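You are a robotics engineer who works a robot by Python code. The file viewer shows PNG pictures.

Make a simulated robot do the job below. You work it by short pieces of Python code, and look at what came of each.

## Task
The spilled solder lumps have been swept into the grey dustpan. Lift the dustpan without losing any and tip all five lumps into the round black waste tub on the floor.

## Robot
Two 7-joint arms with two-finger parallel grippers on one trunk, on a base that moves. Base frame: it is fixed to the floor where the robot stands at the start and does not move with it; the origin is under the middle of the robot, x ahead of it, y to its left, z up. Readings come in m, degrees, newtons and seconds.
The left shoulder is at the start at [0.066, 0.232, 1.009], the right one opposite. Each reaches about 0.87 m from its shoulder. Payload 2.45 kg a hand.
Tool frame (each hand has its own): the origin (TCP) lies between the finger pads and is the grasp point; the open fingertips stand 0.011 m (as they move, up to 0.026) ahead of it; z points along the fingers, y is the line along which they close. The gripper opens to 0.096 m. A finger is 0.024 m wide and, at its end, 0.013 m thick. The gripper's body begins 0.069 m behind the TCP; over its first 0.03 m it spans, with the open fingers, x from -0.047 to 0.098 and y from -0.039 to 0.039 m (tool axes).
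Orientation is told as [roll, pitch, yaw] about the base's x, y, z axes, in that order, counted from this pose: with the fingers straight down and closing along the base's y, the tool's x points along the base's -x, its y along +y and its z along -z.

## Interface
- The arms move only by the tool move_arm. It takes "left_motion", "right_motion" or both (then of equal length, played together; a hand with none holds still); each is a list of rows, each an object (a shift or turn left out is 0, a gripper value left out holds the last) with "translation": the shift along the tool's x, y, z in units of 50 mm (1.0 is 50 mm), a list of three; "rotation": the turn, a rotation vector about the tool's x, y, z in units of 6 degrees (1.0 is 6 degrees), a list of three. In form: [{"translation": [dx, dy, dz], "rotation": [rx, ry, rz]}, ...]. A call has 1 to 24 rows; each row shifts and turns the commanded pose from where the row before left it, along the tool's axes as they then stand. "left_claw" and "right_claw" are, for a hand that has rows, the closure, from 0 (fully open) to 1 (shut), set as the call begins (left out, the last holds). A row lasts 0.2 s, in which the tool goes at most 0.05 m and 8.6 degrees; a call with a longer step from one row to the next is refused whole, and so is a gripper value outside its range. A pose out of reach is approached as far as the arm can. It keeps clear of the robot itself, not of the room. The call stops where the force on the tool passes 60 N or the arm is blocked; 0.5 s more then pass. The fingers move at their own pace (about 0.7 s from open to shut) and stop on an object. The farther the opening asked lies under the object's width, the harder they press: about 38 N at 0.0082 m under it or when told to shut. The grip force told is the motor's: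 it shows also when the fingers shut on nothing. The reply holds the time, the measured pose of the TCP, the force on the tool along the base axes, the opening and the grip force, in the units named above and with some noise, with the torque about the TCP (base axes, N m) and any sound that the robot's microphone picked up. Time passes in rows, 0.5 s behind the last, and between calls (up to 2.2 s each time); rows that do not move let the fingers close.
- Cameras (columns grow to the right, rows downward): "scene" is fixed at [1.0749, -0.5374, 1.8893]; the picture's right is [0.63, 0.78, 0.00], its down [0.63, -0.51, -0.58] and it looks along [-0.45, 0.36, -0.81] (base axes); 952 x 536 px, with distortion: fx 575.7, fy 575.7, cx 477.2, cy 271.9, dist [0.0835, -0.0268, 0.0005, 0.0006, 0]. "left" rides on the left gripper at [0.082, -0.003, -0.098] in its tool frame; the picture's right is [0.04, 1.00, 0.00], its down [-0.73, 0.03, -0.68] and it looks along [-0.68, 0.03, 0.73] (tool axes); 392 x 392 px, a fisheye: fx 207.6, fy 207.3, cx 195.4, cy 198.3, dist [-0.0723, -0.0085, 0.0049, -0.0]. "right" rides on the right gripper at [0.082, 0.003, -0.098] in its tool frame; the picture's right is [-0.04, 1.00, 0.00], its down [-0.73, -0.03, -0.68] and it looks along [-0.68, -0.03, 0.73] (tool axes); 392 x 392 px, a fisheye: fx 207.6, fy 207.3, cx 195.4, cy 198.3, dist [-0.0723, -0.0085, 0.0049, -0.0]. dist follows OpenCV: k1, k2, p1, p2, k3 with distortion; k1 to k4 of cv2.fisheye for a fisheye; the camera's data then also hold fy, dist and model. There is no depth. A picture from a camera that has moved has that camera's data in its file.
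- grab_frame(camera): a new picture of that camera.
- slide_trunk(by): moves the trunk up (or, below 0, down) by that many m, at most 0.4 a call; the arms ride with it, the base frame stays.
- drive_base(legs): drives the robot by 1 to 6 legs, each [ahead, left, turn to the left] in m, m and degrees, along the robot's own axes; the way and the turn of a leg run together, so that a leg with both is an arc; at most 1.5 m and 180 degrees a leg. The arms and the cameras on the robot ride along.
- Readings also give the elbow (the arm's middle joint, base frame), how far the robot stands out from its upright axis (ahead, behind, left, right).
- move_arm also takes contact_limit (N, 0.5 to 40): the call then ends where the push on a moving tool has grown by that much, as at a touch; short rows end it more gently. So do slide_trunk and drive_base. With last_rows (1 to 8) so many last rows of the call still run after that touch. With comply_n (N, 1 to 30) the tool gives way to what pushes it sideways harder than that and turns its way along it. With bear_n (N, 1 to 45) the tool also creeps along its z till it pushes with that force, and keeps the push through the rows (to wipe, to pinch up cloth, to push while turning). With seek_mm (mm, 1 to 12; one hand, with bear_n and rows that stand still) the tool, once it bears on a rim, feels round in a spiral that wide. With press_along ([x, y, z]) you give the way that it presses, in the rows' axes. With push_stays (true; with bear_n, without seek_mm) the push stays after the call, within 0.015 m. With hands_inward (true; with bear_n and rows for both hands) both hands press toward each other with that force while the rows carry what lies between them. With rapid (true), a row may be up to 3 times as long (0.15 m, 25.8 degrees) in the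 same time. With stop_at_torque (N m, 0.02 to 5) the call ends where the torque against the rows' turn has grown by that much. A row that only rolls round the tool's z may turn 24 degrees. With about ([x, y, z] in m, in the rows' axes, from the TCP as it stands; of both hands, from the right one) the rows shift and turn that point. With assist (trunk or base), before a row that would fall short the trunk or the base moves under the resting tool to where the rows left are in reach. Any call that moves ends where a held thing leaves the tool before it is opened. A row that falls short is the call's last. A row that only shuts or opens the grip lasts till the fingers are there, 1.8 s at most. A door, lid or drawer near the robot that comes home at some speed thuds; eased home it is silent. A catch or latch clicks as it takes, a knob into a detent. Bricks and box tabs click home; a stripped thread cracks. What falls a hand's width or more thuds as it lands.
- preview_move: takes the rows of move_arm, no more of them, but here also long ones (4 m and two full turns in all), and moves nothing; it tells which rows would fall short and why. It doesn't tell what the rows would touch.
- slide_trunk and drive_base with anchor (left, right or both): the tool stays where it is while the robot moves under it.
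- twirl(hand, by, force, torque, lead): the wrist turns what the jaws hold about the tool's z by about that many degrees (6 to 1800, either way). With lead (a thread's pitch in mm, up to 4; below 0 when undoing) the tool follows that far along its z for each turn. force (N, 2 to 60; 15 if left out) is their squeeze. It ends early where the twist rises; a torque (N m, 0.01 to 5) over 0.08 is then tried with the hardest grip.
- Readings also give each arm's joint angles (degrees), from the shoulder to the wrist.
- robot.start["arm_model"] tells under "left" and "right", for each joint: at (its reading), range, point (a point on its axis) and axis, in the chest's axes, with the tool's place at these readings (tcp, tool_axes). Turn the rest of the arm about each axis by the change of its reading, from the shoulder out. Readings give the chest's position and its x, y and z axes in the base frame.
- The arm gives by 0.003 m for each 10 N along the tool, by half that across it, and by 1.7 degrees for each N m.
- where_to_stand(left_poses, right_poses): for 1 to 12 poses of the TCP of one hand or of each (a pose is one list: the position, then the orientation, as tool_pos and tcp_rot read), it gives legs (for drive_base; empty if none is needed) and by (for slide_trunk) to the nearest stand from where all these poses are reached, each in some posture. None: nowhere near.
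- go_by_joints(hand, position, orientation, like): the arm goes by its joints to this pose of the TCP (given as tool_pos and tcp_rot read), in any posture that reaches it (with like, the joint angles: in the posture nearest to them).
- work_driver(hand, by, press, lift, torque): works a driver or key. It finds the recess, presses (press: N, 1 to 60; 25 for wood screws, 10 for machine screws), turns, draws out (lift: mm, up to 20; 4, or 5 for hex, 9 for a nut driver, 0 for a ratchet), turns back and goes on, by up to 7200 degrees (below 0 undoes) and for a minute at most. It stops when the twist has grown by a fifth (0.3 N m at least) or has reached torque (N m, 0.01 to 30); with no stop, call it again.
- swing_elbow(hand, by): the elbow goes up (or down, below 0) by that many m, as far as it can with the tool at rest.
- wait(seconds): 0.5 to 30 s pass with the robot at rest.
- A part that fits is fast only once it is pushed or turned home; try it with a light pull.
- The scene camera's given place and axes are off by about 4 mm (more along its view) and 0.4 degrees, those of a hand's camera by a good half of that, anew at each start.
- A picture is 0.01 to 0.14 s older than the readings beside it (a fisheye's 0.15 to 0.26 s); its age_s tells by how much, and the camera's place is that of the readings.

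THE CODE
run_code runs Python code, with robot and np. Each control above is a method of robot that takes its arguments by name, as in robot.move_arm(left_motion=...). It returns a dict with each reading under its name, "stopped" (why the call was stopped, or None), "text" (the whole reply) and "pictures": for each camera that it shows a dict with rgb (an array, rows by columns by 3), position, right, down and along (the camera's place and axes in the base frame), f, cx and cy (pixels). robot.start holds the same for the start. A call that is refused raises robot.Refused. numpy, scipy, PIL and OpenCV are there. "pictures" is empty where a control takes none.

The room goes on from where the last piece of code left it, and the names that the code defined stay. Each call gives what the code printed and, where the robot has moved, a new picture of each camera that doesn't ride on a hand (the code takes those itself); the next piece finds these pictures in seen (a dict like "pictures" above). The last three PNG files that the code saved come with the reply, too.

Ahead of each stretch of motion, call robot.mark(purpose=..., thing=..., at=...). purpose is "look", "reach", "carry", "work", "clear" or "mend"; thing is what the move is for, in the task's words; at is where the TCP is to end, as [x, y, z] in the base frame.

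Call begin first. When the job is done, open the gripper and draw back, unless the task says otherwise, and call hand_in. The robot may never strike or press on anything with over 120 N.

Request:
begin()

```text
The code runs in /workdir/runs/start0.
clock: 0.0
left_tool_pos: [0.4273, 0.454, 1.0868]
left_tcp_rot: [0.0, 0.0, 0.1]
left_force: [-0.5, 1.1, 0.1]
left_ft_torque: [-0.02, -0.03, -0.03]
left_finger_gap: 0.0961
left_gripper_force: 0.1
left_joint angles: [166.6, 65.9, -124.0, 90.3, 114.1, -115.5, 22.4]
left_elbow: [0.1534, 0.5357, 1.1479]
right_tool_pos: [0.3441, -0.3032, 1.0868]
right_tcp_rot: [0.0, -0.1, 0.0]
right_force: [0.7, 0.5, 0.4]
right_ft_torque: [0.01, 0.01, 0.02]
right_finger_gap: 0.0957
right_gripper_force: 0.2
right_joint angles: [10.6, 126.4, 36.7, 115.7, 137.5, -98.5, 42.6]
right_elbow: [0.097, -0.4967, 1.2238]
trunk travel left (down, up): [-0.18, 0.387]
robot x, y, heading: [0.0007, 0.0001, -0.1]
stands out: [0.478, 0.275, 0.608, 0.579]
chest position: [0.0507, 0.0003, 1.012]
chest axes: [[0.9749, -0.0002, -0.2225], [0.0, 1.0, -0.0007], [0.2225, 0.0007, 0.9749]]
at 0 s; pictures: scene
```

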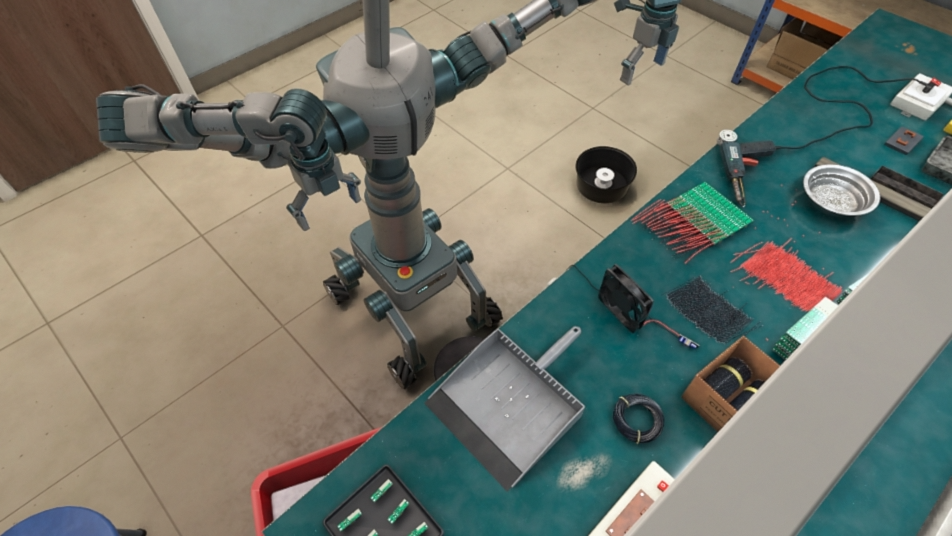

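```python
from PIL import Image
import cv2
print(robot.start.keys())
print(robot.start['text'] if 'text' in robot.start else '')
print(robot.start['arm_model'])
P={}
for c in ['scene','left','right']:
    r=robot.grab_frame(camera=c)
    P[c]=r['pictures'][c]
    print({k:v for k,v in P[c].items() if k!='rgb'})
im=Image.fromarray(P['scene']['rgb'])
im.crop((400,290,640,510)).resize((1200,1100),Image.LANCZOS).save('a.png')
Image.fromarray(np.hstack([P['left']['rgb'],P['right']['rgb']])).resize((1568,784),Image.LANCZOS).save('b.png')
im.resize((1904,1072),Image.LANCZOS).save('c.png')
```

```text
dict_keys(['stopped', 'text', 'clock', 'left_tool_pos', 'left_tcp_rot', 'left_force', 'left_ft_torque', 'left_finger_gap', 'left_gripper_force', 'left_joint angles', 'left_elbow', 'right_tool_pos', 'right_tcp_rot', 'right_force', 'right_ft_torque', 'right_finger_gap', 'right_gripper_force', 'right_joint angles', 'right_elbow', 'trunk travel left (down, up)', 'robot x, y, heading', 'stands out', 'chest position', 'chest axes', 'pictures', 'arm_model'])
clock: 0.0
left_tool_pos: [0.4273, 0.454, 1.0868]
left_tcp_rot: [0.0, 0.0, 0.1]
left_force: [-0.5, 1.1, 0.1]
left_ft_torque: [-0.02, -0.03, -0.03]
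left_finger_gap: 0.0961
left_gripper_force: 0.1
left_joint angles: [166.6, 65.9, -124.0, 90.3, 114.1, -115.5, 22.4]
left_elbow: [0.1534, 0.5357, 1.1479]
right_tool_pos: [0.3441, -0.3032, 1.0868]
right_tcp_rot: [0.0, -0.1, 0.0]
right_force: [0.7, 0.5, 0.4]
right_ft_torque: [0.01, 0.01, 0.02]
right_finger_gap: 0.0957
right_gripper_force: 0.2
right_joint angles: [10.6, 126.4, 36.7, 115.7, 137.5, -98.5, 42.6]
right_elbow: [0.097, -0.4967, 1.2238]
trunk travel left (down, up): [-0.18, 0.387]
robot x, y, heading: [0.0007, 0.0001, -0.1]
stands out: [0.478, 0.275, 0.608, 0.579]
chest position: [0.0507, 0.0003, 1.012]
chest axes: [[0.9749, -0.0002, -0.2225], [0.0, 1.0, -0.0007], [0.2225, 0.0007, 0.9749]]
{'left': {'at': [166.57, 65.85, -123.97, 90.31, 114.15, -115.46, 22.43], 'range': [[-66.0, 170.0], [-23.0, 147.0], [-147.0, 147.0], [2.0, 144.0], [-164.0, 164.0], [-115.0, 115.0], [-172.0, 172.0]], 'point': [[0.0161, 0.1607, 0.0007], [0.016, 0.2317, 0.0008], [0.0257, 0.3256, 0.0418], [0.0699, 0.5344, 0.1562], [0.1455, 0.5272, 0.2299], [0.2999, 0.453, 0.3606], [0.3123, 0.453, 0.307]], 'axis': [[0.0002, -1.0, -0.0007], [-0.9735, -0.0003, 0.2287], [-0.0934, -0.9122, -0.3989], [0.6907, 0.2292, -0.6858], [-0.7166, 0.3445, -0.6065], [-0.3713, -0.9245, -0.0864], [-0.2251, -0.0007, 0.9743]], 'slides': [False, False, False, False, False, False, False], 'tcp': [0.3464, 0.4531, 0.1593], 'tool_axes': [[-0.9743, -0.0003, -0.2251], [-0.0004, 1.0, 0.0006], [0.2251, 0.0007, -0.9743]]}, 'right': {'at': [10.61, 126.39, 36.74, 115.69, 137.52, -98.53, 42.59], 'range': [[-66.0, 170.0], [-23.0, 147.0], [-147.0, 147.0], [2.0, 144.0], [-164.0, 164.0], [-115.0, 115.0], [-172.0, 172.0]], 'point': [[0.0161, -0.1621, 0.0005], [0.0161, -0.2331, 0.0004], [0.0047, -0.3161, 0.0604], [-0.0009, -0.4988, 0.2192],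 [0.0738, -0.4484, 0.2748], [0.2194, -0.3043, 0.3415], [0.2319, -0.3043, 0.2879]], 'axis': [[0.0002, -1.0, -0.0007], [-0.9822, 0.0, -0.1877], [-0.1113, -0.8054, 0.5822], [-0.7087, 0.475, 0.5217], [0.676, 0.6687, 0.3096], [0.659, -0.7366, 0.1522], [0.2258, 0.0008, -0.9742]], 'slides': [False, False, False, False, False, False, False], 'tcp': [0.2661, -0.3042, 0.1402], 'tool_axes': [[-0.9742, 0.0006, -0.2258], [0.0004, 1.0, 0.0009], [0.2258, 0.0008, -0.9742]]}}
{'position': array([ 1.0749, -0.5374,  1.8893]), 'right': array([0.6289, 0.7775, 0.    ]), 'down': array([ 0.6333, -0.5123, -0.58  ]), 'along': array([-0.451 ,  0.3648, -0.8146]), 'f': 575.7, 'cx': 477.2, 'cy': 271.9, 'fy': 575.7, 'dist': array([ 0.0835, -0.0268,  0.0005,  0.0006,  0.    ]), 'model': 'radial', 'age_s': 0.09}
{'position': array([0.3442, 0.4511, 1.1847]), 'right': array([-3.860e-02,  9.993e-01,  6.000e-04]), 'down': array([0.7359, 0.028 , 0.6766]), 'along': array([ 0.6761,  0.0266, -0.7364]), 'f': 207.6, 'cx': 195.4, 'cy': 198.3, 'fy': 207.3, 'dist': array([-0.0723, -0.0085,  0.0049, -0.    ]), 'model': 'fisheye', 'age_s': 0.196}
{'position': array([ 0.2629, -0.2986,  1.1842]), 'right': array([ 0.0395,  0.9992, -0.001 ]), 'down': array([ 0.7345, -0.0283,  0.6779]), 'along': array([ 0.6774, -0.0275, -0.7351]), 'f': 207.6, 'cx': 195.4, 'cy': 198.3, 'fy': 207.3, 'dist': array([-0.0723, -0.0085,  0.0049, -0.    ]), 'model': 'fisheye', 'age_s': 0.216}
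at 0 s; pictures: a.png, b.png, c.png
```

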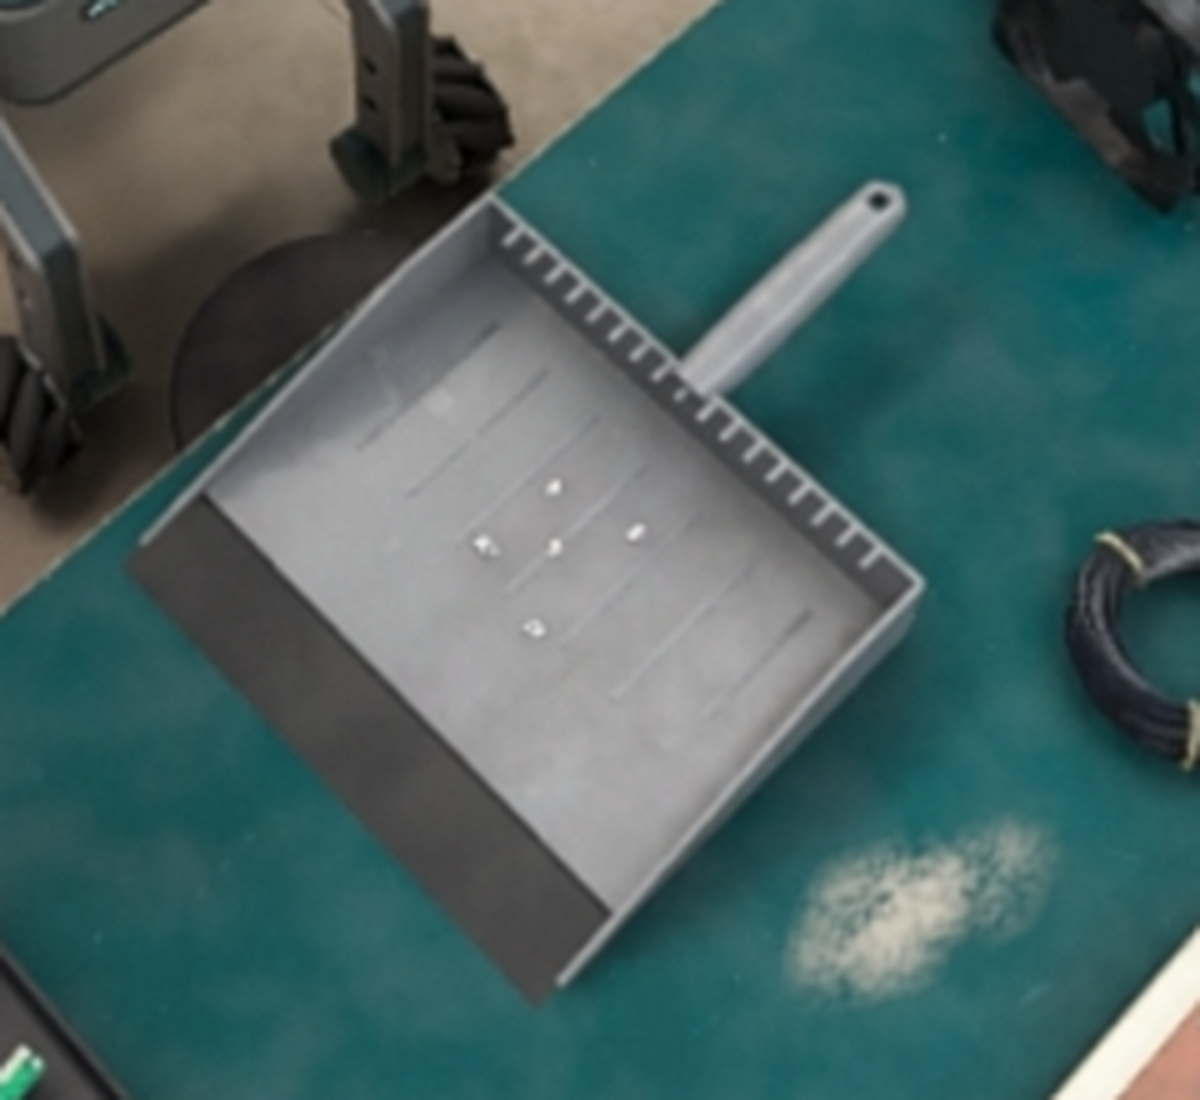

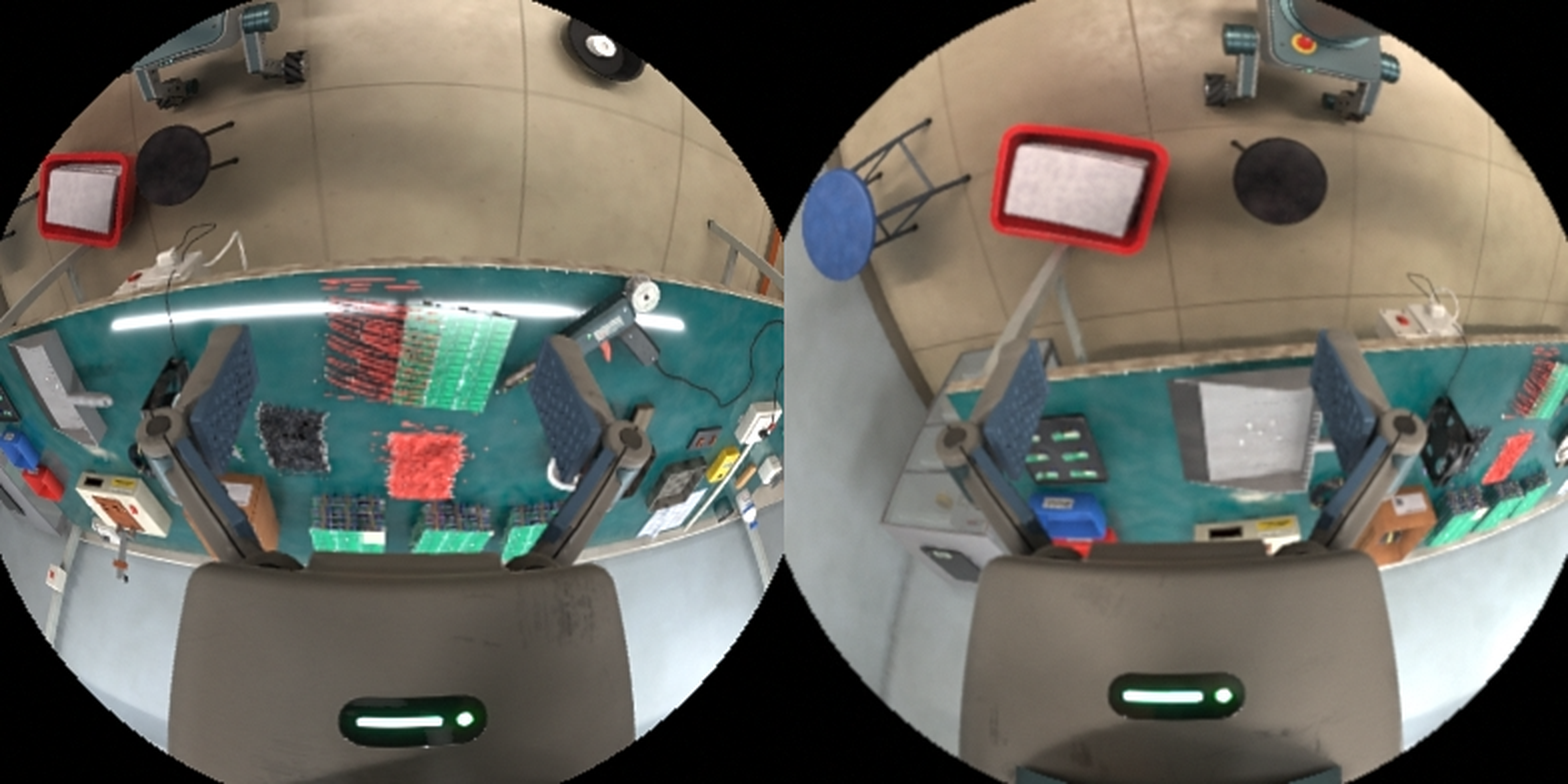

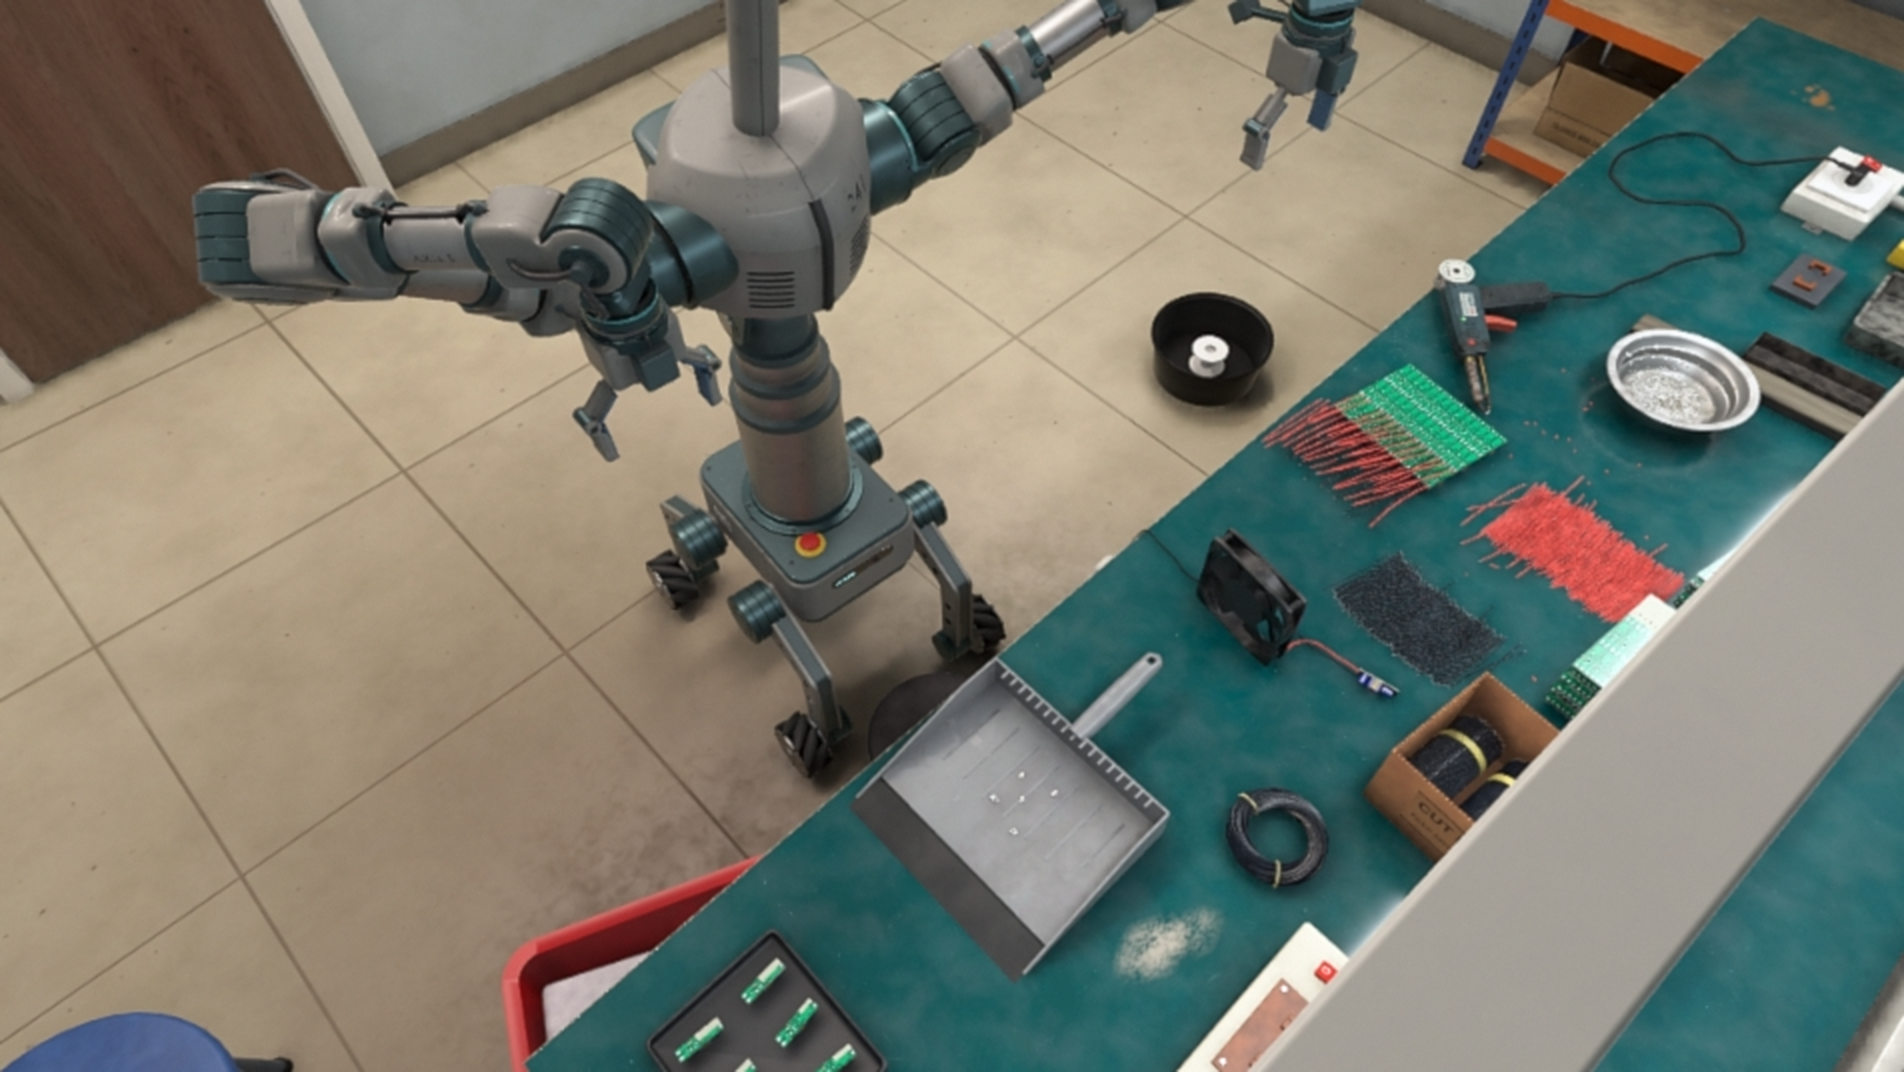

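```python
from scipy.spatial.transform import Rotation as R
def ray(p,u,v):
    K=np.array([[p['f'],0,p['cx']],[0,p['fy'],p['cy']],[0,0,1.]])
    pt=np.array([[[u,v]]],float)
    if p['model']=='fisheye':
        x=(u-p['cx'])/p['f']; y=(v-p['cy'])/p['fy']; td=np.hypot(x,y); k=p['dist']
        th=td
        for _ in range(30):
            f=th*(1+k[0]*th**2+k[1]*th**4+k[2]*th**6+k[3]*th**8)-td
            df=1+3*k[0]*th**2+5*k[1]*th**4+7*k[2]*th**6+9*k[3]*th**8
            th-=f/df
        d=np.array([np.sin(th)*x/td,np.sin(th)*y/td,np.cos(th)])
    else:
        q=cv2.undistortPoints(pt,K,np.array(p['dist']))[0,0]
        d=np.array([q[0],q[1],1.])
    w=d[0]*p['right']+d[1]*p['down']+d[2]*p['along']
    return np.array(p['position']),w/np.linalg.norm(w)
def proj(p,X):
    d=np.array(X,float)-p['position']; c=np.array([d@p['right'],d@p['down'],d@p['along']])
    if p['model']=='fisheye':
        r=np.hypot(c[0],c[1]); th=np.arctan2(r,c[2]); k=p['dist']
        td=th*(1+k[0]*th**2+k[1]*th**4+k[2]*th**6+k[3]*th**8)
        return np.array([p['cx']+p['f']*td*c[0]/r,p['cy']+p['fy']*td*c[1]/r])
    K=np.array([[p['f'],0,p['cx']],[0,p['fy'],p['cy']],[0,0,1.]])
    return cv2.projectPoints(c[None],np.zeros(3),np.zeros(3),K,np.array(p['dist']))[0][0,0]
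def onz(p,u,v,z):
    o,d=ray(p,u,v); return o+d*(z-o[2])/d[2]
def tri(obs):
    A=np.zeros((3,3));b=np.zeros(3)
    rs=[ray(p,u,v) for p,u,v in obs]
    for o,d in rs:
        M=np.eye(3)-np.outer(d,d);A+=M;b+=M@o
    X=np.linalg.solve(A,b)
    return X,[round(float(np.linalg.norm(np.cross(X-o,d))),4) for o,d in rs]
def crop(p,box,s,name,grid=10):
    from PIL import ImageDraw
    im=Image.fromarray(p['rgb']).crop(box); im=im.resize((im.width*s,im.height*s),Image.BICUBIC)
    d=ImageDraw.Draw(im)
    if grid:
        for x in range((box[0]//grid+1)*grid,box[2],grid):
            X=(x-box[0]+.5)*s; d.line([X,0,X,8],fill='yellow'); d.text((X-8,10),str(x),fill='yellow')
        for y in range((box[1]//grid+1)*grid,box[3],grid):
            Y=(y-box[1]+.5)*s; d.line([0,Y,8,Y],fill='yellow'); d.text((10,Y-5),str(y),fill='yellow')
    im.save(name)
def unc(box,s,X,Y): return (box[0]+X/s-.5, box[1]+Y/s-.5)
np.set_printoptions(precision=4,suppress=True)
crop(P['right'],(180,165,300,265),10,'a.png')
crop(P['left'],(0,150,100,250),10,'b.png')
crop(P['scene'],(565,135,650,215),12,'c.png')
```

```text
at 0 s; pictures: a.png, b.png, c.png
```

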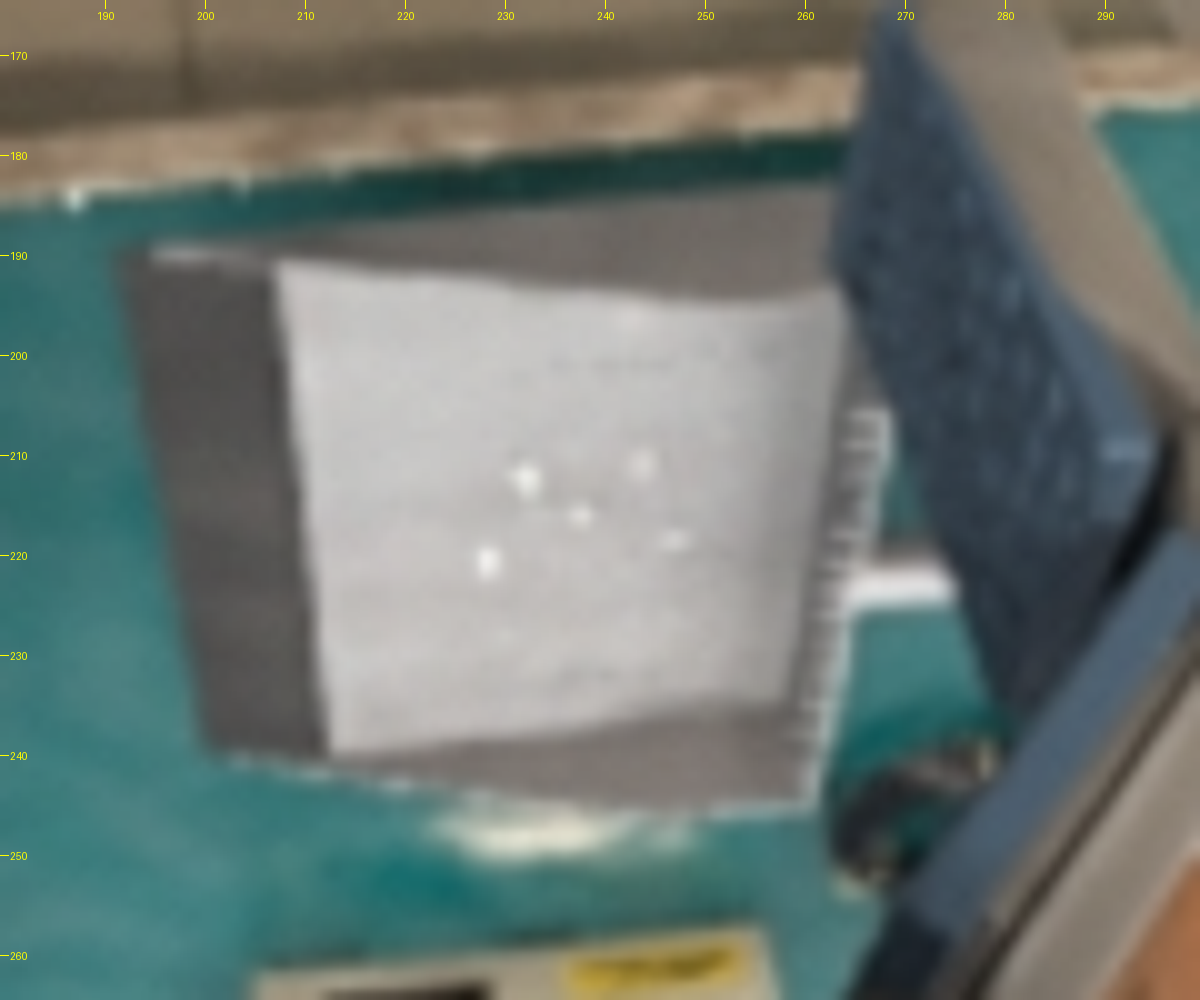

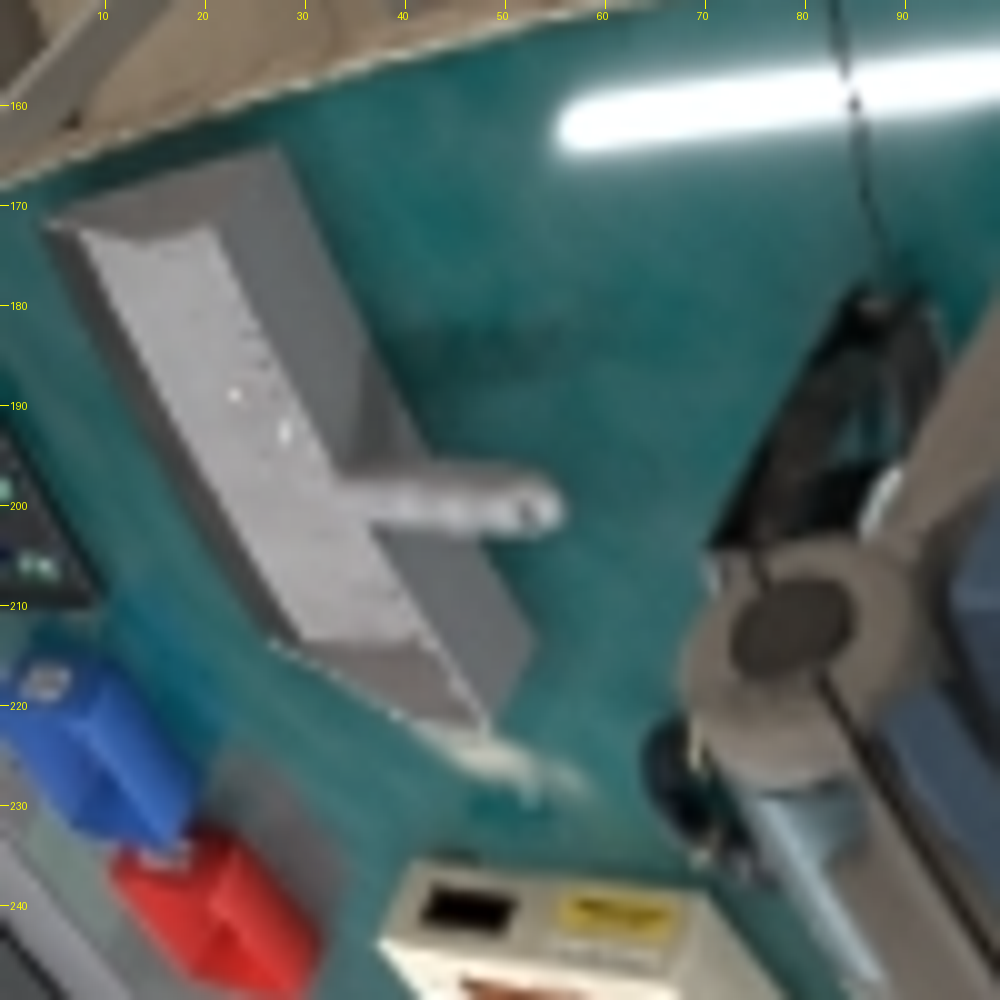

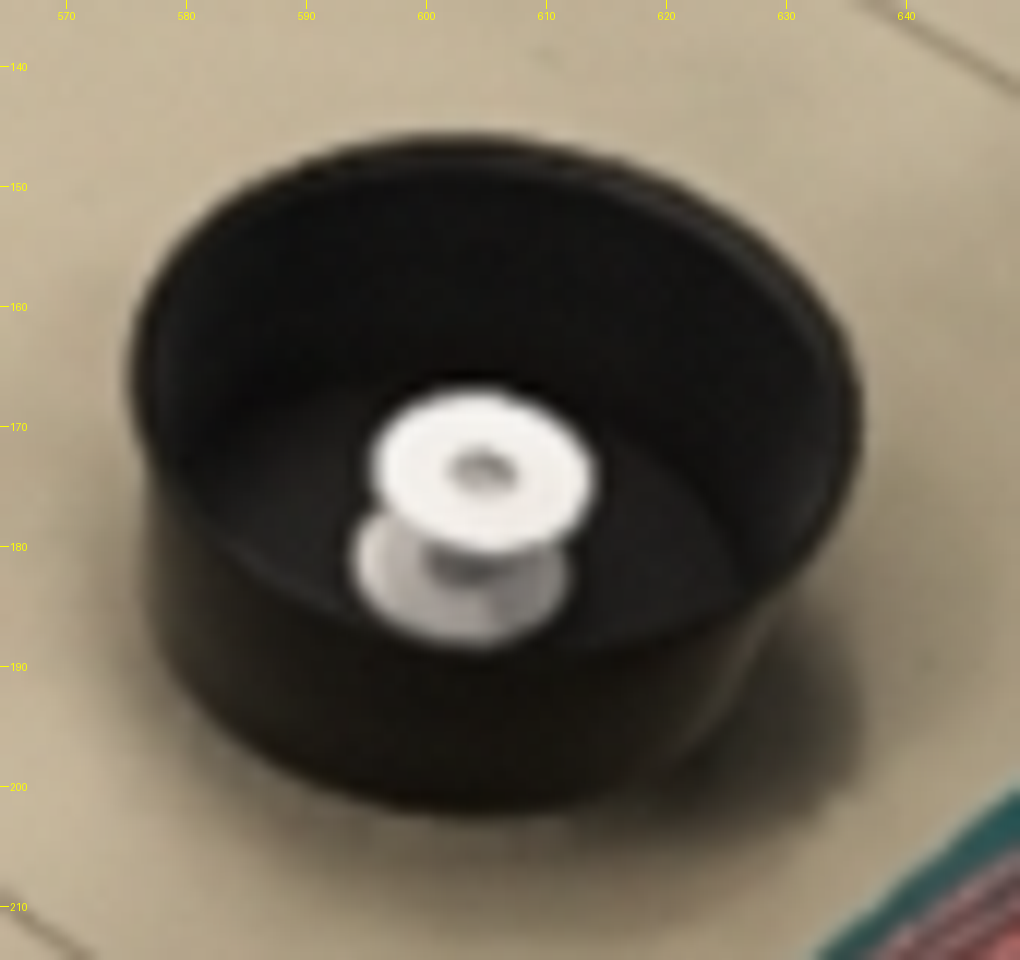

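```python
S,Lc,Rc=P['scene'],P['left'],P['right']
sb=(400,290,640,510)
def s(X,Y): return (S,)+unc(sb,5,X,Y)
def r_(X,Y): return (Rc,)+unc((180,165),10,X,Y)
def l_(X,Y): return (Lc,)+unc((0,150),10,X,Y)
pts={
'lip_near':[s(126,570),r_(115,250),l_(42,228)],
'lip_far':[s(538,1008),r_(203,752),l_(265,640)],
'rub_near':[s(205,492),r_(277,262),l_(78,230)],
'rub_far':[s(611,912),r_(331,752),l_(303,640)],
'back_far_top':[s(922,583),r_(815,803),l_(487,730)],
'back_near_top':[s(492,198),l_(212,228)],
'hole':[s(878,201),l_(530,512)],
'hroot':[s(700,382),r_(845,587),l_(350,502)],
'l1':[s(485,545),r_(525,478)],
'l2':[s(554,487),r_(642,465)],
'l3':[s(555,547),r_(580,515)],
'l4':[s(636,531),r_(675,540)],
'l5':[s(534,628),r_(487,562)],
}
T={}
for k,v in pts.items():
    T[k],e=tri(v); print(k,T[k],e)
crop(Lc,(265,0,335,55),14,'a.png')
crop(S,(520,315,600,385),14,'b.png')
```

```text
lip_near [ 0.6339 -0.3244  0.745 ] [0.002, 0.0015, 0.001]
lip_far [ 0.8731 -0.3055  0.7449] [0.0034, 0.002, 0.0018]
rub_near [ 0.6316 -0.2795  0.7533] [0.0015, 0.0021, 0.0012]
rub_far [ 0.8646 -0.261   0.751 ] [0.0032, 0.0006, 0.0031]
back_far_top [ 0.8535 -0.0921  0.7946] [0.0052, 0.001, 0.0045]
back_near_top [ 0.6122 -0.1094  0.7932] [0.0036, 0.0036]
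hole [0.7231 0.0134 0.8054] [0.0035, 0.0035]
hroot [ 0.7355 -0.1032  0.7932] [0.0063, 0.0043, 0.0033]
l1 [ 0.7234 -0.2032  0.7531] [0.0019, 0.0019]
l2 [ 0.7216 -0.1648  0.7516] [0.0032, 0.0032]
l3 [ 0.7423 -0.1824  0.7527] [0.0033, 0.0033]
l4 [ 0.7578 -0.1498  0.7511] [0.0023, 0.0023]
l5 [ 0.7631 -0.2113  0.7525] [0.0026, 0.0026]
at 0 s; pictures: a.png, b.png
```

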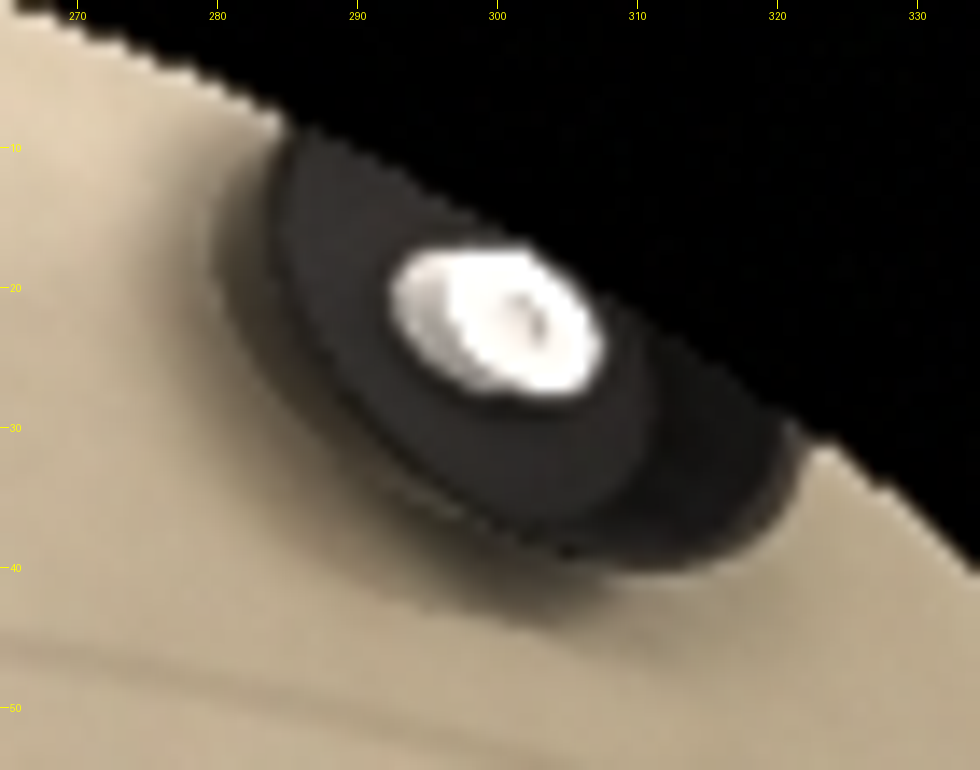

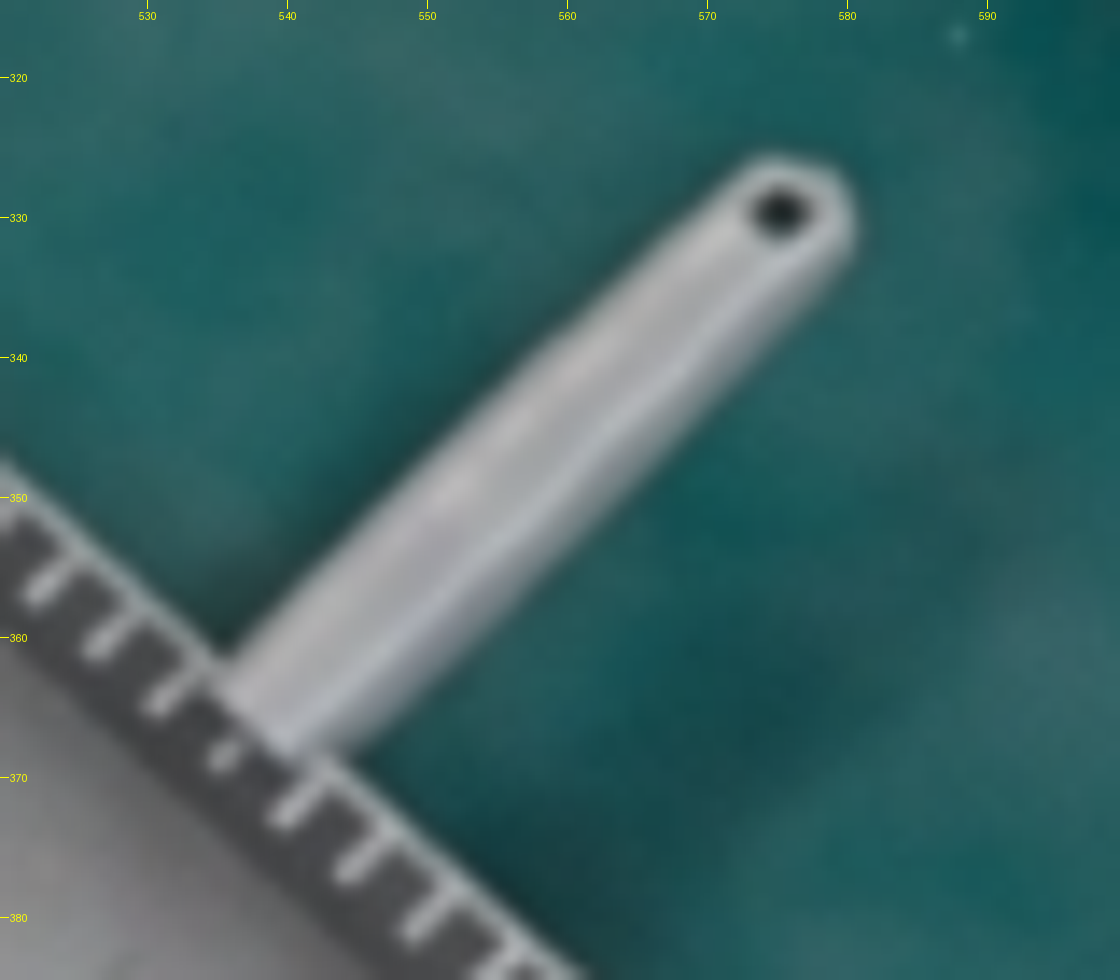

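```python
from scipy.optimize import least_squares
def t_(X,Y): return unc((565,135),12,X,Y)
def u_(X,Y): return unc((265,0),14,X,Y)
print('spool top',tri([(S,)+t_(482,470),(Lc,)+u_(528,320)]))
rimS=[t_(*q) for q in [(128,370),(165,255),(300,160),(460,130),(620,158),(770,240),(845,335),(863,420),(840,515),(770,595),(560,660),(330,612),(190,520)]]
rimL=[u_(*q) for q in [(268,230),(290,330),(400,480),(540,560),(650,574),(760,535),(803,470)]]
botS=[t_(*q) for q in [(175,690),(290,775),(470,815),(620,790)]]
def res(x):
    o=[]
    for u,v in rimS: o.append(np.linalg.norm(onz(S,u,v,x[2])[:2]-x[:2])-x[3])
    for u,v in rimL: o.append(np.linalg.norm(onz(Lc,u,v,x[2])[:2]-x[:2])-x[3])
    for u,v in botS: o.append(np.linalg.norm(onz(S,u,v,0)[:2]-x[:2])-x[4])
    return o
f=least_squares(res,[0.1,0.9,0.1,0.13,0.1]); print(f.x,np.array(f.fun))
tub=f.x
# bench edge
for u,v in [(265,530),(380,430),(505,322),(570,267),(715,146),(878,10)]: print('edge',onz(S,u,v,0.745))
# stool
print('stool',tri([(Rc,(1281-784)/2,181/2),(Lc,173/2,164/2)]))
print('fan',[onz(S,u,v,z) for u,v,z in [(600,297,.745),(634,332,.745),(615,265,.86),(653,301,.86)]])
print('strip',tri([(Rc,(1437-784)/2,315/2),(Lc,172/2,262/2)]))
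print('leg L',onz(Lc,711/2,224/2,0),'rack',onz(S,735,83,0))
```

```text
spool top (array([0.0021, 1.045 , 0.0655]), [0.0045, 0.0045])
[0.014  1.0246 0.1278 0.1297 0.093 ] [-0.0033 -0.0025 -0.0005  0.0036  0.0039  0.0041  0.0036  0.0021  0.0023
  0.0036  0.0031 -0.0014 -0.001   0.0013  0.0034  0.0039 -0.0024 -0.0088
 -0.0093 -0.0055  0.0043 -0.0049 -0.0049  0.0055]
edge [ 0.6461 -0.6867  0.745 ]
edge [ 0.6232 -0.4255  0.745 ]
edge [ 0.5913 -0.0641  0.745 ]
edge [0.5728 0.161  0.745 ]
edge [0.5244 0.7745 0.745 ]
edge [0.4474 1.7199 0.745 ]
stool (array([ 0.4521, -0.068 ,  0.2682]), [0.0046, 0.0046])
fan [array([0.6798, 0.1544, 0.745 ]), array([0.7932, 0.1454, 0.745 ]), array([0.6814, 0.1713, 0.86  ]), array([0.7958, 0.1637, 0.86  ])]
strip (array([0.5606, 0.1335, 0.6709]), [0.0034, 0.0034])
leg L [0.4971 1.6718 0.    ] rack [-0.0646  2.0773  0.    ]
at 0 s; pictures: none, as the robot has not moved
```

```python
R0=np.diag([-1.,1,-1])
def rpy2R(a): return R.from_euler('xyz',a,degrees=True).as_matrix()@R0
def R2rpy(M): return R.from_matrix(M@R0.T).as_euler('xyz',degrees=True)
def rows_from(poses):
    rows=[]
    for (p0,M0),(p1,M1) in zip(poses[:-1],poses[1:]):
        rows.append({'translation':(M0.T@(np.array(p1)-p0)/0.05).tolist(),'rotation':(np.degrees(R.from_matrix(M0.T@M1).as_rotvec())/6).tolist()})
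    return rows
def cur(r,h='left'): return np.array(r[h+'_tool_pos']),rpy2R(r[h+'_tcp_rot'])
last=robot.start
print('pan yaw',np.degrees(np.arctan2(*(T['lip_far']-T['lip_near'])[[1,0]])),np.degrees(np.arctan2(*(T['back_far_top']-T['back_near_top'])[[1,0]])))
G=np.array([0.730,-0.062,0.787]); Gr=[0,-15,-85.6]
print(rpy2R(Gr))
for h in ['left','right']:
    pr=robot.preview_move(**{h+'_motion':rows_from([cur(last,h),(G+[0,0,.1],rpy2R(Gr)),(G,rpy2R(Gr))])})
    print(h,pr['text'])
    print(robot.where_to_stand(**{h+'_poses':[list(G)+Gr,list(G+[0,0,.12])+Gr]})['text'])
pour=[[0.01,1.32,0.25,0,-22,-88],[0.01,1.28,0.30,0,15,-88],[0.01,1.21,0.37,0,40,-88]]
print(robot.where_to_stand(left_poses=pour)['text'])
print('wall',onz(S,200,92,0),onz(S,360,15,0),onz(S,20,192,0))
print('wheels',[onz(S,u,v,0.05) for u,v in [(337,290),(402,372),(490,313)]])
print('stool feet',[onz(Lc,u/2,v/2,0) for u,v in [(232,123),(238,160)]],onz(Rc,(1233-784)/2,143/2,0))
```

```text
pan yaw 4.503820912528177 4.0885139823626595
[[-0.0741  0.9971  0.0199]
 [ 0.9631  0.0767 -0.2581]
 [-0.2588  0.     -0.9659]]
left left hand would fall short: row 1, 2 (row 1: the arm is stretched; short by 0.06 m and 8.0 degrees; the last pose is in reach with the trunk moved by -0.15 m; with assist the robot looks for a place from which the rows are in reach)
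legs: [[0.15, 0.0, 0.0], [0.0, 0.0, -15.0]]
by: 0.0
right right hand would fall short: row 1, 2 (row 1: joint 2 at its end (1 is at the shoulder); short by 0.233 m and 40.0 degrees; the last pose is in reach with the trunk moved by -0.15 m; with assist the robot looks for a place from which the rows are in reach)
legs: [[0.15, -0.075, 0.0], [0.0, 0.0, 15.0]]
by: 0.0
legs: [[0.0, 0.9, 0.0]]
by: -0.1
wall [-1.714  -0.0772  0.    ] [-1.8084  0.9261  0.    ] [-1.5307 -0.9499  0.    ]
wheels [array([-0.2143, -0.1834,  0.05  ]), array([ 0.2243, -0.1859,  0.05  ]), array([0.2329, 0.205 , 0.05  ])]
stool feet [array([ 0.3779, -0.0047,  0.    ]), array([0.5064, 0.0099, 0.    ])] [ 0.3992 -0.143   0.    ]
at 0 s; pictures: scene
```

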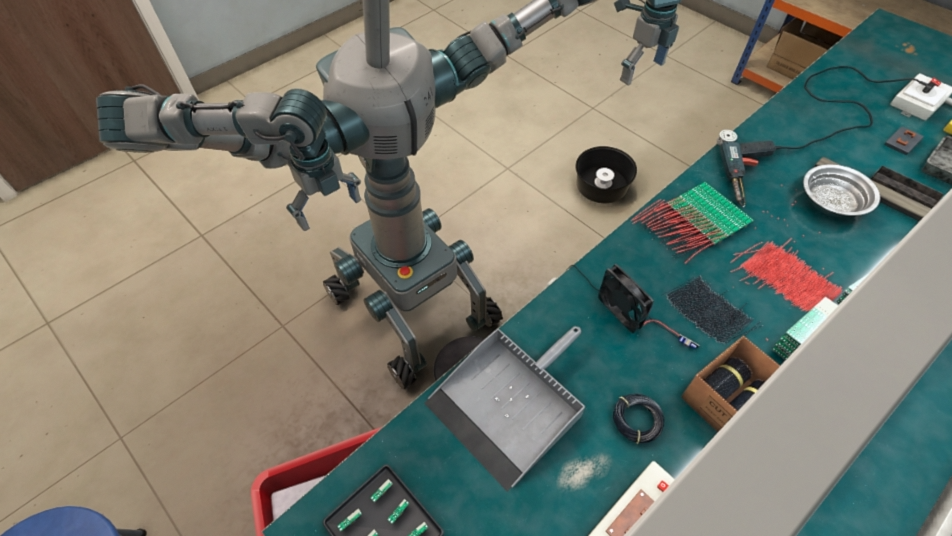

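```python
robot.mark(purpose='reach',thing='grey dustpan',at=G.tolist())
last=robot.slide_trunk(by=-0.15)
print(last['text'])
pr=robot.preview_move(left_motion=rows_from([cur(last),(G+[0,0.025,.1],rpy2R(Gr)),(G,rpy2R(Gr))]))
print(pr['text'])
```

```text
clock: 2.4
left_tool_pos: [0.4853, 0.4543, 0.8327]
left_tcp_rot: [-0.1, 15.4, 0.0]
left_force: [0.3, -0.1, -0.3]
left_ft_torque: [0.02, -0.04, 0.0]
left_finger_gap: 0.0961
left_gripper_force: 0.1
left_joint angles: [170.0, 66.5, -125.5, 91.5, 114.6, -115.4, 22.7]
left_elbow: [0.2327, 0.5337, 0.9644]
right_tool_pos: [0.3426, -0.303, 0.9386]
right_tcp_rot: [-0.3, -0.2, 0.0]
right_force: [-0.5, 0.1, -0.5]
right_ft_torque: [0.01, -0.03, -0.01]
right_finger_gap: 0.0957
right_gripper_force: 0.1
right_joint angles: [40.9, 124.8, 31.2, 122.4, 142.7, -100.8, 44.6]
right_elbow: [0.1049, -0.504, 1.0644]
trunk travel left (down, up): [-0.03, 0.537]
robot x, y, heading: [0.0007, 0.0001, -0.1]
stands out: [0.597, 0.275, 0.61, 0.586]
chest position: [0.1087, -0.0012, 0.8613]
chest axes: [[0.8667, -0.0003, -0.4988], [0.0, 1.0, -0.0006], [0.4988, 0.0006, 0.8667]]
the left hand was carried 0.058 m aside
left hand would fall short: row 1, 2 (row 1: the arm is stretched; short by 0.032 m and 5.0 degrees; no clear posture reaches the last pose from here; it does with the base 0.1 m ahead and 0.0 to the left; it does with the tool turned by [-10.0, -11.0, 3.0] degrees about the base axes; with assist the robot looks for a place from which the rows are in reach)
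at 2 s; pictures: scene
```

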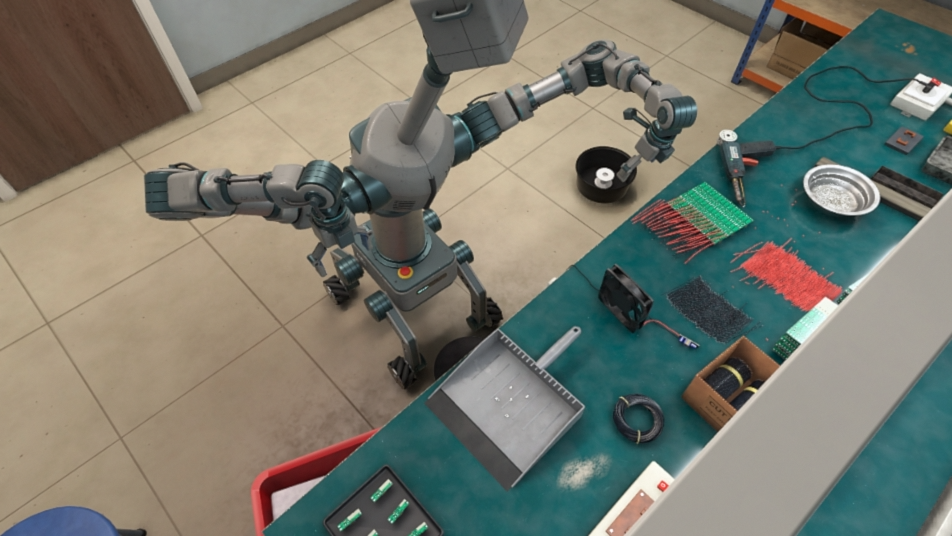

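```python
AM=robot.start['arm_model']
def chest(r): return np.array(r['chest position']),np.array(r['chest axes']).T
def fk(q,ch,h='left'):
    m=AM[h]; Rm=np.eye(3); t=np.zeros(3); pts=[]
    for i in range(7):
        a=np.array(m['axis'][i]); a/=np.linalg.norm(a); p=np.array(m['point'][i])
        pts.append(Rm@p+t)
        Ri=R.from_rotvec(a*np.radians(q[i]-m['at'][i])).as_matrix()
        t=Rm@(p-Ri@p)+t; Rm=Rm@Ri
    tcp=Rm@np.array(m['tcp'])+t; M=Rm@np.array(m['tool_axes']).T
    c,C=ch
    return c+C@tcp,C@M,np.array([c+C@p for p in pts])
for rr in [robot.start,last]:
  for h in ['left','right']:
    p,M,pts=fk(rr[h+'_joint angles'],chest(rr),h); print(p,R2rpy(M),pts[3],rr[h+'_tool_pos'],rr[h+'_elbow'])
print(fk(last['left_joint angles'],chest(last))[2])
def ik(p,M,ch,q0,h='left',w=1e-4,margin=0):
    rg=np.array(AM[h]['range']); lo,hi=rg[:,0]+margin,rg[:,1]-margin
    q0=np.clip(q0,lo+1e-3,hi-1e-3)
    def f(q):
        pp,MM,_=fk(q,ch,h)
        return np.r_[pp-p,0.3*R.from_matrix(MM@M.T).as_rotvec(),w*np.radians(q-q0)]
    s_=least_squares(f,q0,bounds=(lo,hi),max_nfev=60)
    return s_.x,np.linalg.norm(s_.fun[:6])
def movech(ch,x,y,th,frm=(0,0,0)):
    c,C=ch; Z0=R.from_euler('z',frm[2],degrees=True).as_matrix(); Z=R.from_euler('z',th,degrees=True).as_matrix()
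    return Z@Z0.T@(c-[frm[0],frm[1],0])+[x,y,0],Z@Z0.T@C
chL=chest(last)
rng=np.random.default_rng(0)
def sols(p,M,ch,h='left',n=10,margin=3):
    rg=np.array(AM[h]['range']); out=[]
    for i in range(n):
        q,e=ik(p,M,ch,rng.uniform(rg[:,0],rg[:,1]) if i else np.array(last[h+'_joint angles']),h,margin=margin)
        out.append((e,q))
    return out
np.set_printoptions(precision=3,suppress=True,linewidth=160)
for b in [(0,0,0),(0,0,-20),(0.1,0.25,-35),(0.15,0.3,-45)]:
    ch=movech(chL,*b); print(b)
    for e,q in sols(G,rpy2R(Gr),ch,n=7): print('  ',round(e,4),q.round(0),fk(q,ch)[2][3])
```

```text
[0.4237 0.4539 1.0898] [ 0.0107 -0.138   0.0477] [0.1534 0.5349 1.1481] [0.4273, 0.454, 1.0868] [0.1534, 0.5357, 1.1479]
[ 0.3414 -0.3039  1.0895] [-0.0062 -0.1818 -0.0648] [ 0.0986 -0.4983  1.2263] [0.3441, -0.3032, 1.0868] [0.097, -0.4967, 1.2238]
[0.4831 0.4521 0.8373] [-0.115  15.2561 -0.0617] [0.2386 0.5353 0.9653] [0.4853, 0.4543, 0.8327] [0.2327, 0.5337, 0.9644]
[ 0.3404 -0.3054  0.9419] [-0.106  -0.5154 -0.046 ] [ 0.1078 -0.5072  1.0636] [0.3426, -0.303, 0.9386] [0.1049, -0.504, 1.0644]
[[0.123  0.1595 0.8538]
 [0.123  0.2305 0.8539]
 [0.1493 0.3249 0.8854]
 [0.2386 0.5353 0.9653]
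 [0.34   0.5276 0.9946]
 [0.5375 0.4525 1.0367]
 [0.523  0.4524 0.9836]]
(0, 0, 0)
   0.0 [133. -14. -96.  16. 114. -91. -54.] [0.442 0.121 0.926]
   0.0 [ 137.  -15. -127.   16.  -33.   88.  122.] [0.439 0.117 0.933]
   0.0251 [ 134.  -20.  144.    5. -123.  -94.  -67.] [0.448 0.13  0.91 ]
   0.0251 [ 134.  -20.  144.    5. -123.  -94.  -67.] [0.448 0.13  0.91 ]
   0.1732 [-49. 144.  90.  94. -76.  65. 154.] [0.413 0.408 0.91 ]
   0.0 [ 127.  -15.  -51.   16. -112.   98.  126.] [0.443 0.117 0.914]
   0.2149 [ -47.  144.   86.  110.  -96.   59. -169.] [0.411 0.408 0.92 ]
(0, 0, -20)
   0.0 [ 142.   33. -106.   69.  117.  -80.  -32.] [0.517 0.23  0.961]
   0.1307 [ 132.   40.  -87.   99.  -90.   83. -169.] [0.521 0.267 0.913]
   0.1307 [ 132.   40.  -87.   99.  -90.   83. -169.] [0.521 0.267 0.913]
   0.1848 [  -7.  144.   11.  100. -161.  -29.  -98.] [0.444 0.293 1.06 ]
   0.0 [ 111.   26.  -46.   69.   73. -110.  -29.] [0.537 0.19  0.824]
   0.008 [-47. 144.  90.  72. 105. -87. -28.] [0.525 0.242 0.922]
   0.271 [165. -20. 144. 123. -67. -59. 169.] [ 0.394 -0.005  1.069]
(0.1, 0.25, -35)
   0.0 [ 143.   26. -106.   75.  113.  -75.   -5.] [0.649 0.3   0.974]
   0.0557 [-40. 144.  78.  82. -69.  73. 169.] [0.663 0.354 0.952]
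   0.0 [ 111.   19.  -49.   75.   70. -108.   -4.] [0.657 0.255 0.822]
   0.0605 [153. -20. 144.  51.  55.  83. 115.] [0.512 0.12  1.012]
   0.2596 [ 137.  -20.  144.    5.   42.   97. -169.] [0.539 0.101 0.926]
   0.0 [ 115.   22.  -57.   75.   77. -103.   -2.] [0.662 0.268 0.843]
   0.0403 [-47. 144.  90.  87. 100. -79.   1.] [0.67  0.349 0.924]
(0.15, 0.3, -45)
   0.0 [ 147.   35. -110.   87.  111.  -74.    7.] [0.712 0.309 0.983]
   0.0101 [ 166.   22. -144.   85.  -37.   56.  169.] [0.65  0.284 1.073]
   0.0637 [161. -20. 144.  70.  56.  77. 110.] [0.516 0.118 1.05 ]
   0.0002 [ 124.   36.  -75.   87.  -90.   94. -169.] [0.733 0.293 0.886]
   0.1163 [ 132.   -3.  -41.    5.   51. -106.  -32.] [0.605 0.116 0.949]
   0.0 [-47. 143.  92.  87.  98. -86.  10.] [0.729 0.303 0.923]
   0.3138 [167. -18. 144. 139. -56. -65. 169.] [0.508 0.141 1.081]
at 2 s; pictures: none, as the robot has not moved
```

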